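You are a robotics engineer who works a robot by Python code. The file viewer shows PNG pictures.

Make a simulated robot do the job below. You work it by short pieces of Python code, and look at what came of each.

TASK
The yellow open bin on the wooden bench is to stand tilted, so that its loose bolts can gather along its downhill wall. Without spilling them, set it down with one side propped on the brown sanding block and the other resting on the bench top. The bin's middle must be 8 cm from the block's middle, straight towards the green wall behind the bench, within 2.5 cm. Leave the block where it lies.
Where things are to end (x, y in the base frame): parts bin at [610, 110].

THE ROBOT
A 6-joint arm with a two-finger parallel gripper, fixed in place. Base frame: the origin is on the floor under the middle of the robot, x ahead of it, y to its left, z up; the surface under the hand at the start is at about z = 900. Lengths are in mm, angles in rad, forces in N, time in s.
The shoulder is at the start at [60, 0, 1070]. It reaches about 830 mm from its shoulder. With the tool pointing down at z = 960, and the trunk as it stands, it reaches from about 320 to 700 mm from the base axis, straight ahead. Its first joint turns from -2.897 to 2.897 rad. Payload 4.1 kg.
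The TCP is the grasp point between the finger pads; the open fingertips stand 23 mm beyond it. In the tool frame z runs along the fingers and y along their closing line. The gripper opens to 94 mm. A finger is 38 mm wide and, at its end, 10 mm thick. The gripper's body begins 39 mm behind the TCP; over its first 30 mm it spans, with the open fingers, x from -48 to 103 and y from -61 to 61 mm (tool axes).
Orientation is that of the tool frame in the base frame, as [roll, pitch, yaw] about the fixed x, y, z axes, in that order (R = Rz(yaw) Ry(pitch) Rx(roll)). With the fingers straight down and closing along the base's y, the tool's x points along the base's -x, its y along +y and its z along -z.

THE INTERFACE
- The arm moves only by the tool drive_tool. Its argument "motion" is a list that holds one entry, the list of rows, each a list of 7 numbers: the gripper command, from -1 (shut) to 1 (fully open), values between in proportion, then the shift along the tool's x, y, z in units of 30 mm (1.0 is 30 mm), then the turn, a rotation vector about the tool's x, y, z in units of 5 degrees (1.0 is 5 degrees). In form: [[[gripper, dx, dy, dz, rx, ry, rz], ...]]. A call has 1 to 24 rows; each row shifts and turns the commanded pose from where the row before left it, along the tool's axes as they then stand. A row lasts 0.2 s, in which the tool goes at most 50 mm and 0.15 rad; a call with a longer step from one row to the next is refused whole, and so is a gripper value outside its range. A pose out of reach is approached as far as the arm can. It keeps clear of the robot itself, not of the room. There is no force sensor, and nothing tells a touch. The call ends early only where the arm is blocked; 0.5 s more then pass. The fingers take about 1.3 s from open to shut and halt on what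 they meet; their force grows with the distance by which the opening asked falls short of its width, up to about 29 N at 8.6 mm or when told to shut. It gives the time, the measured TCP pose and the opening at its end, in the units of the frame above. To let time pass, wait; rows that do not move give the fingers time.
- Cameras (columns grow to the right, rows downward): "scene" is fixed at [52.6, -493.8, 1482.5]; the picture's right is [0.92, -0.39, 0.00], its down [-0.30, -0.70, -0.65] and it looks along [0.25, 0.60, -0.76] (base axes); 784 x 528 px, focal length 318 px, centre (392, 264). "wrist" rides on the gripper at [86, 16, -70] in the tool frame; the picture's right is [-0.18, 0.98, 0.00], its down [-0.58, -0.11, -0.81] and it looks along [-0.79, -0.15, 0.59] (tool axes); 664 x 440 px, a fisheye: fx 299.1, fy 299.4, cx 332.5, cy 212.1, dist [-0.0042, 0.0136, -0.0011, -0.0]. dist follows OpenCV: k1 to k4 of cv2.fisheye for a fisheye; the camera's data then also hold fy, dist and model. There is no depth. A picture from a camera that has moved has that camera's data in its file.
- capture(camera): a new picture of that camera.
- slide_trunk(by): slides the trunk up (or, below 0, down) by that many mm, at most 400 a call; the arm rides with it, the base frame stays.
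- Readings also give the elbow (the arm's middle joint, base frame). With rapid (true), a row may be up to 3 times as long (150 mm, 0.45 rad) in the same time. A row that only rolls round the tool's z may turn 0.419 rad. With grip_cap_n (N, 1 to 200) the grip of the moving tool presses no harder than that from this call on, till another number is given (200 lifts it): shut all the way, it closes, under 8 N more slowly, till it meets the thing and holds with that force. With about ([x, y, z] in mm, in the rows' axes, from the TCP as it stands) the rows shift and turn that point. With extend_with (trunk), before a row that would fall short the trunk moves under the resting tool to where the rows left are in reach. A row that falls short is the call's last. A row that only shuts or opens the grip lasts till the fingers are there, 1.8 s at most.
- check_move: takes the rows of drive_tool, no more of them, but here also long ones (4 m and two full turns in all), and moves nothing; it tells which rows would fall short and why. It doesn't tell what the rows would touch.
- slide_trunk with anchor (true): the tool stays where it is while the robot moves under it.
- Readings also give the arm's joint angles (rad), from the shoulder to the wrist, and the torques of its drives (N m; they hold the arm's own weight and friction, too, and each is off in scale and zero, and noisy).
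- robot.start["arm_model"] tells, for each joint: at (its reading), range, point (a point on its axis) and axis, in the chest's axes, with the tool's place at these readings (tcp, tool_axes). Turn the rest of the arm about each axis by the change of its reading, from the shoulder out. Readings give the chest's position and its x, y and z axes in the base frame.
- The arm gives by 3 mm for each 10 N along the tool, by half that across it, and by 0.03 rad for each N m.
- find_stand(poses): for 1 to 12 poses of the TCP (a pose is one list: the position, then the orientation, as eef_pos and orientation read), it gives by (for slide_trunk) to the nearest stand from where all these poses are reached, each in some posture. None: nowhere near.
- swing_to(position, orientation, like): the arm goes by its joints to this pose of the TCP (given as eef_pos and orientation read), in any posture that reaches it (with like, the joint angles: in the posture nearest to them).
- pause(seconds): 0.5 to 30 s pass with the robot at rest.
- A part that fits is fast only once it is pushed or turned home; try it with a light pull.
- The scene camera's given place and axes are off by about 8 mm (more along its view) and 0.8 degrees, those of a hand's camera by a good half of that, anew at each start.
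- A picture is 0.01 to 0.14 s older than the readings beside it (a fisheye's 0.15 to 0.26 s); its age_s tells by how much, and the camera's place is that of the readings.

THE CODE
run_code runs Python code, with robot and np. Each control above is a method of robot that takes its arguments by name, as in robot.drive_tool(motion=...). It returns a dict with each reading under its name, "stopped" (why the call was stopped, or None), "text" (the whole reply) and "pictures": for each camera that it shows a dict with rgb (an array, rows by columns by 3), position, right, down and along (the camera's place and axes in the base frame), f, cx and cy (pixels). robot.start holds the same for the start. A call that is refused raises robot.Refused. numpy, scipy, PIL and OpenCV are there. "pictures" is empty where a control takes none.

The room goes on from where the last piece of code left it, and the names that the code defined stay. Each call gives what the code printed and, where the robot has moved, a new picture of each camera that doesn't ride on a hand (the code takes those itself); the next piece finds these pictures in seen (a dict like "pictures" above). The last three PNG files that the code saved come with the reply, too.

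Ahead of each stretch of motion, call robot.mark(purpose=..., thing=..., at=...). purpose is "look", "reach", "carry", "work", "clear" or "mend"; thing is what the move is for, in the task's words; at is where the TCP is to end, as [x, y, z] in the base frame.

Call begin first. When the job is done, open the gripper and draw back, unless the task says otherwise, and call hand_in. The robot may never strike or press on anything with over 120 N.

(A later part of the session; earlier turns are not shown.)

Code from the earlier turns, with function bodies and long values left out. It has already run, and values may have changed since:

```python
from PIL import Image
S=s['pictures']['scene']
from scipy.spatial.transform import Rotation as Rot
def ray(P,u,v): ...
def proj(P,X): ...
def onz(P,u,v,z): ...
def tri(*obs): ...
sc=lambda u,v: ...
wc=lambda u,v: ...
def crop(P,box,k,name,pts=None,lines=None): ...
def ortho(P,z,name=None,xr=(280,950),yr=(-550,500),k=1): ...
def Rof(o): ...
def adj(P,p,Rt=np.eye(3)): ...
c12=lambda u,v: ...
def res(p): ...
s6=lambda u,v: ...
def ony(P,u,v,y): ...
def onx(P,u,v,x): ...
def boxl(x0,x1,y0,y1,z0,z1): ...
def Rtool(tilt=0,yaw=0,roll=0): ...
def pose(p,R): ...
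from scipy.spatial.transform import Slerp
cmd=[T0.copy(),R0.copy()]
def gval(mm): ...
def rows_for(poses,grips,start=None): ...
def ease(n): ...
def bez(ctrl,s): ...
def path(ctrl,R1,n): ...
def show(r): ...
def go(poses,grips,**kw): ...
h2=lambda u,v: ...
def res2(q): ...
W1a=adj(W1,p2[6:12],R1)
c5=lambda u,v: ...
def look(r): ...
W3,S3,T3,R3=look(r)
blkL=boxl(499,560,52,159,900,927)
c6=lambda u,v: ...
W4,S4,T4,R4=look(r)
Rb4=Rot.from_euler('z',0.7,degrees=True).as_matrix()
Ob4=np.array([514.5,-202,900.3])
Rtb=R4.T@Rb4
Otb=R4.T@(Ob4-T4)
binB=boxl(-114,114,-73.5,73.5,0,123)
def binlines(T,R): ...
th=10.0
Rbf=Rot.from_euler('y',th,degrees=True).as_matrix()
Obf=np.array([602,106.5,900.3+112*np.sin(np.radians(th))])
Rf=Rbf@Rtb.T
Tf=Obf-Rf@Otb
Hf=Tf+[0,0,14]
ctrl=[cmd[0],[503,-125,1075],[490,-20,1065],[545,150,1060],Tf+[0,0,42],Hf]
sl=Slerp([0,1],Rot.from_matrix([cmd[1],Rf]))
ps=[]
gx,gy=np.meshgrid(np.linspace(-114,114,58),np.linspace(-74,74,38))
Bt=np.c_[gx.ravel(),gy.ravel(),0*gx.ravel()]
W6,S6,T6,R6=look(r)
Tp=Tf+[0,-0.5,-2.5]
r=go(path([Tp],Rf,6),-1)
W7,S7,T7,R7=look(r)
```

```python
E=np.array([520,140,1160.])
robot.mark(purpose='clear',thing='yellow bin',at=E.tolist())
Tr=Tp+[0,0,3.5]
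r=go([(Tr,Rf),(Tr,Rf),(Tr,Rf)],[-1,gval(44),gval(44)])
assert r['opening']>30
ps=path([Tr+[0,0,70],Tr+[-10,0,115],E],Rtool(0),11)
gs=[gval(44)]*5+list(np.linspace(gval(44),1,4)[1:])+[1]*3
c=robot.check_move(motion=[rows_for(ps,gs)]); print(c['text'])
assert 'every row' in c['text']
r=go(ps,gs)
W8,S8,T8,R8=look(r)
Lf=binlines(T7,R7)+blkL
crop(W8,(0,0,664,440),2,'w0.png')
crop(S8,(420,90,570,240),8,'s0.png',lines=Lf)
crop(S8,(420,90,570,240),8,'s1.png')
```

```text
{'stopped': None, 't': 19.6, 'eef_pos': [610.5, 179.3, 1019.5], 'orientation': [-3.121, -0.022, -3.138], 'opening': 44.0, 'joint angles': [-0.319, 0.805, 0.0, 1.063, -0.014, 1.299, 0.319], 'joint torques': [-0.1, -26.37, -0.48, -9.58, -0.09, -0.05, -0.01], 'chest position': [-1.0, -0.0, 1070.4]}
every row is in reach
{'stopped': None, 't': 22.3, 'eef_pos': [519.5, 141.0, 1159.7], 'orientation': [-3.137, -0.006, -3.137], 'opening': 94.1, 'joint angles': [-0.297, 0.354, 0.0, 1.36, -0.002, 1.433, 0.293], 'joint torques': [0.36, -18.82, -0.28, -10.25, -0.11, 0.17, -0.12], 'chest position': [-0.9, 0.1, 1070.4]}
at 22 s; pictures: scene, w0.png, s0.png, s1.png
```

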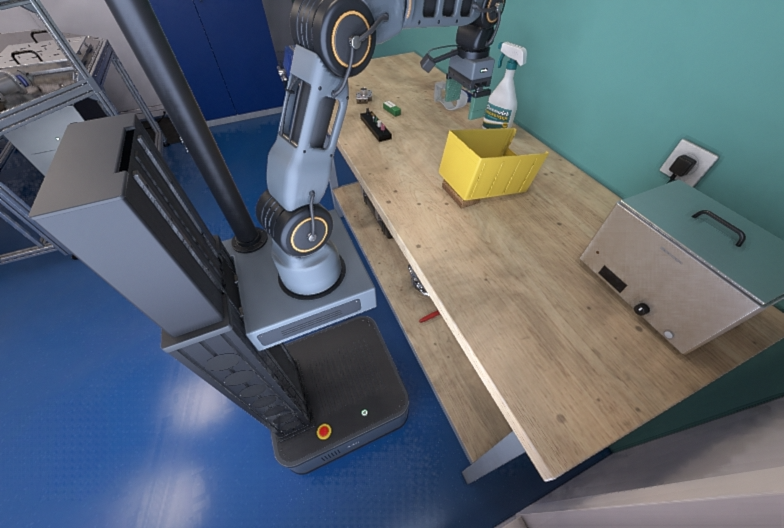

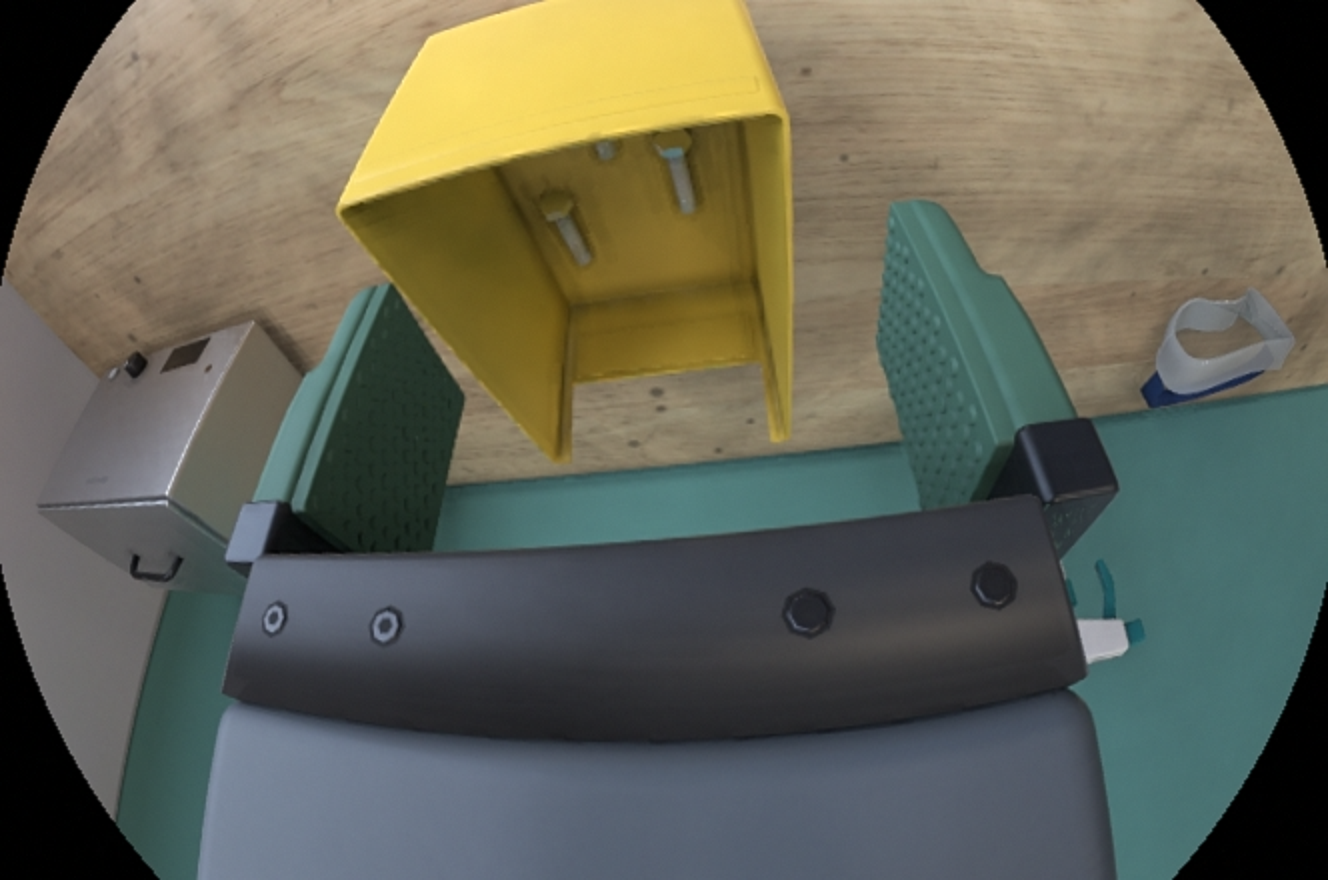

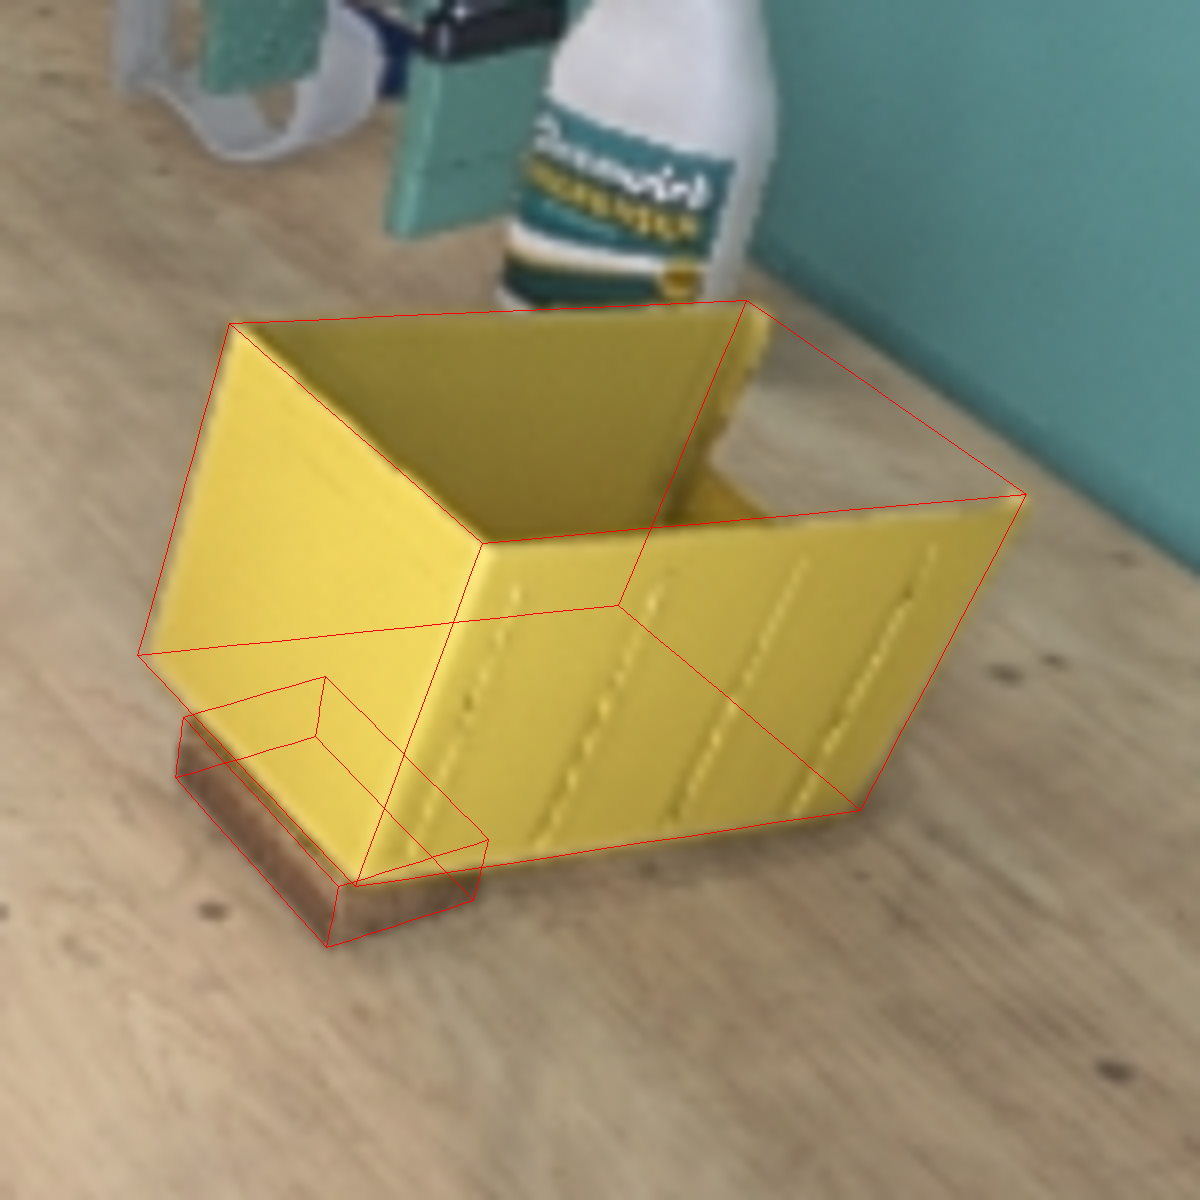

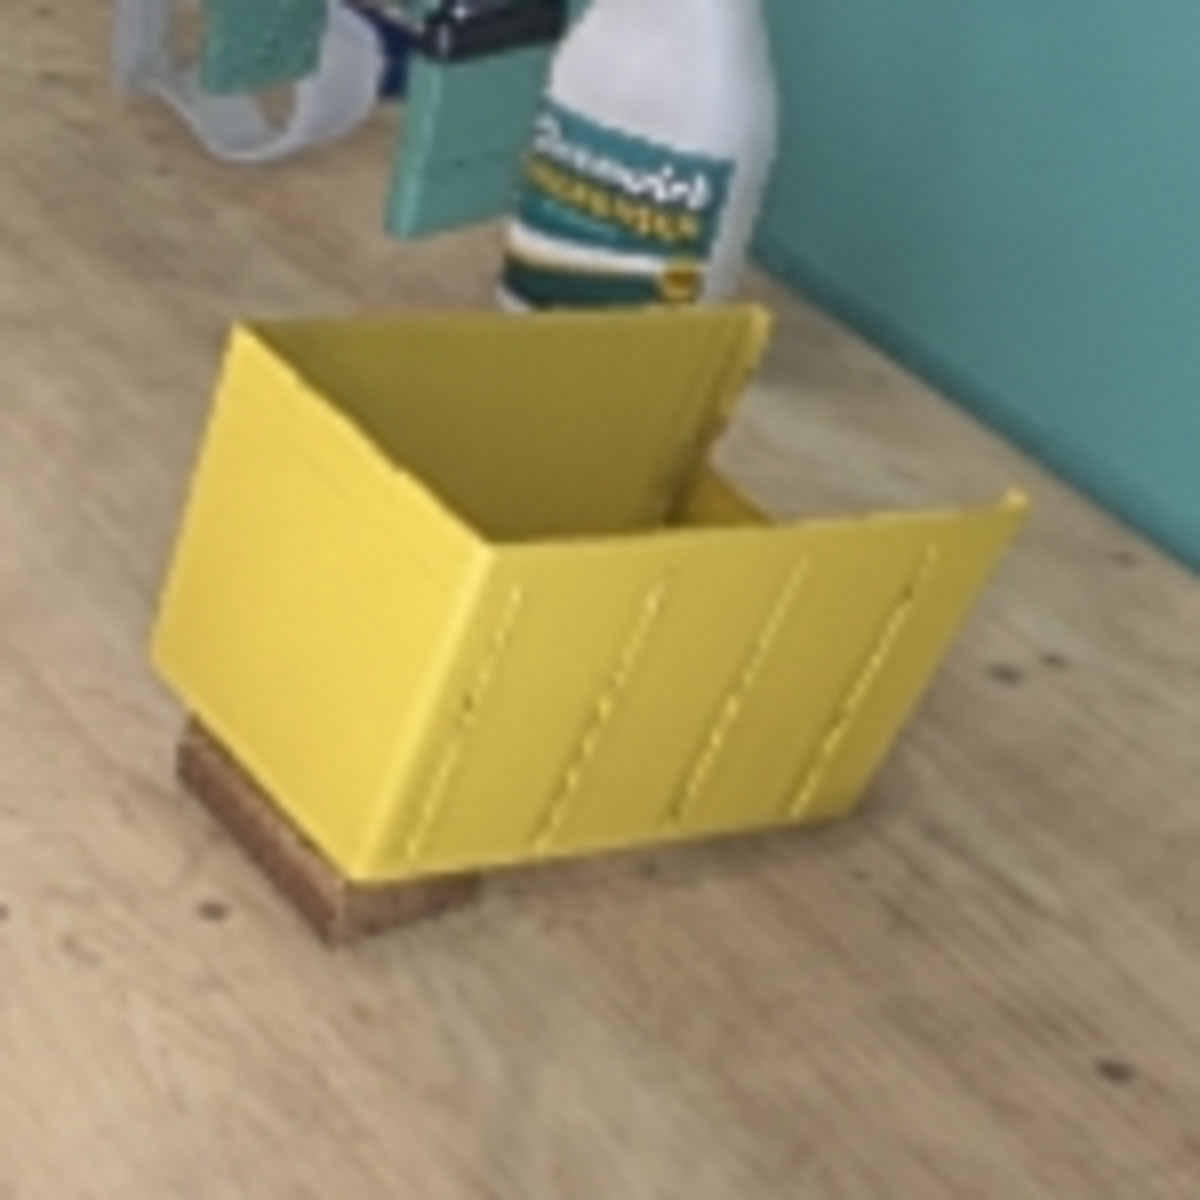

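```python
c8=lambda u,v:(420+(u+.5)/8-.5,90+(v+.5)/8-.5)
Cs=[]
for a,b in [((238,324),(786,113)),((488,548),(338,210)),((757,306),(783,438)),((1020,494),(560,460))]:
    X,e=tri((S8,*c8(*a)),(W8,*h2(*b))); Cs.append(X); print(X,e)
Cs=np.array(Cs); ax=Cs[2:].mean(0)-Cs[:2].mean(0); tilt=np.arctan2(-ax[2],ax[0])
up=np.array([np.sin(tilt),0,np.cos(tilt)]); mid=Cs.mean(0)-61.5*up; bot=Cs.mean(0)-123*up
print('tilt',np.degrees(tilt),'middle',mid,'floor middle',bot,'from block',mid[:2]-[529.5,105.3],'low edge z',bot[2]-112*np.sin(tilt))
Image.fromarray(np.hstack([S['rgb'],S8['rgb']])).save('s0.png')
```

```text
[ 513.4  179.6 1064.1] [1.0, 1.0]
[ 512.7   31.7 1064.5] [0.6, 0.6]
[ 736.1  176.  1022. ] [1.4, 1.4]
[ 735.6   36.4 1021.8] [1.6, 1.6]
tilt 10.769655885895162 middle [612.9 105.9 982.7] floor middle [601.4 105.9 922.3] from block [83.4  0.6] low edge z 901.3309941794214
at 22 s; pictures: s0.png
```

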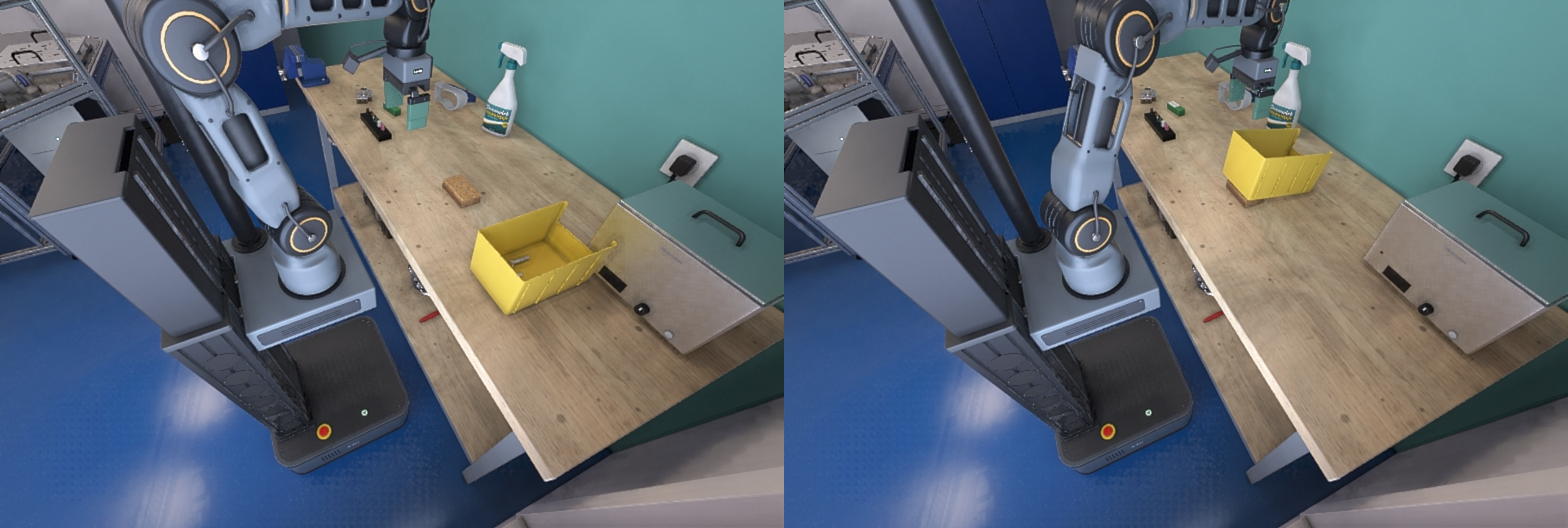

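Request:
hand_in()

```text
Handed in.
```

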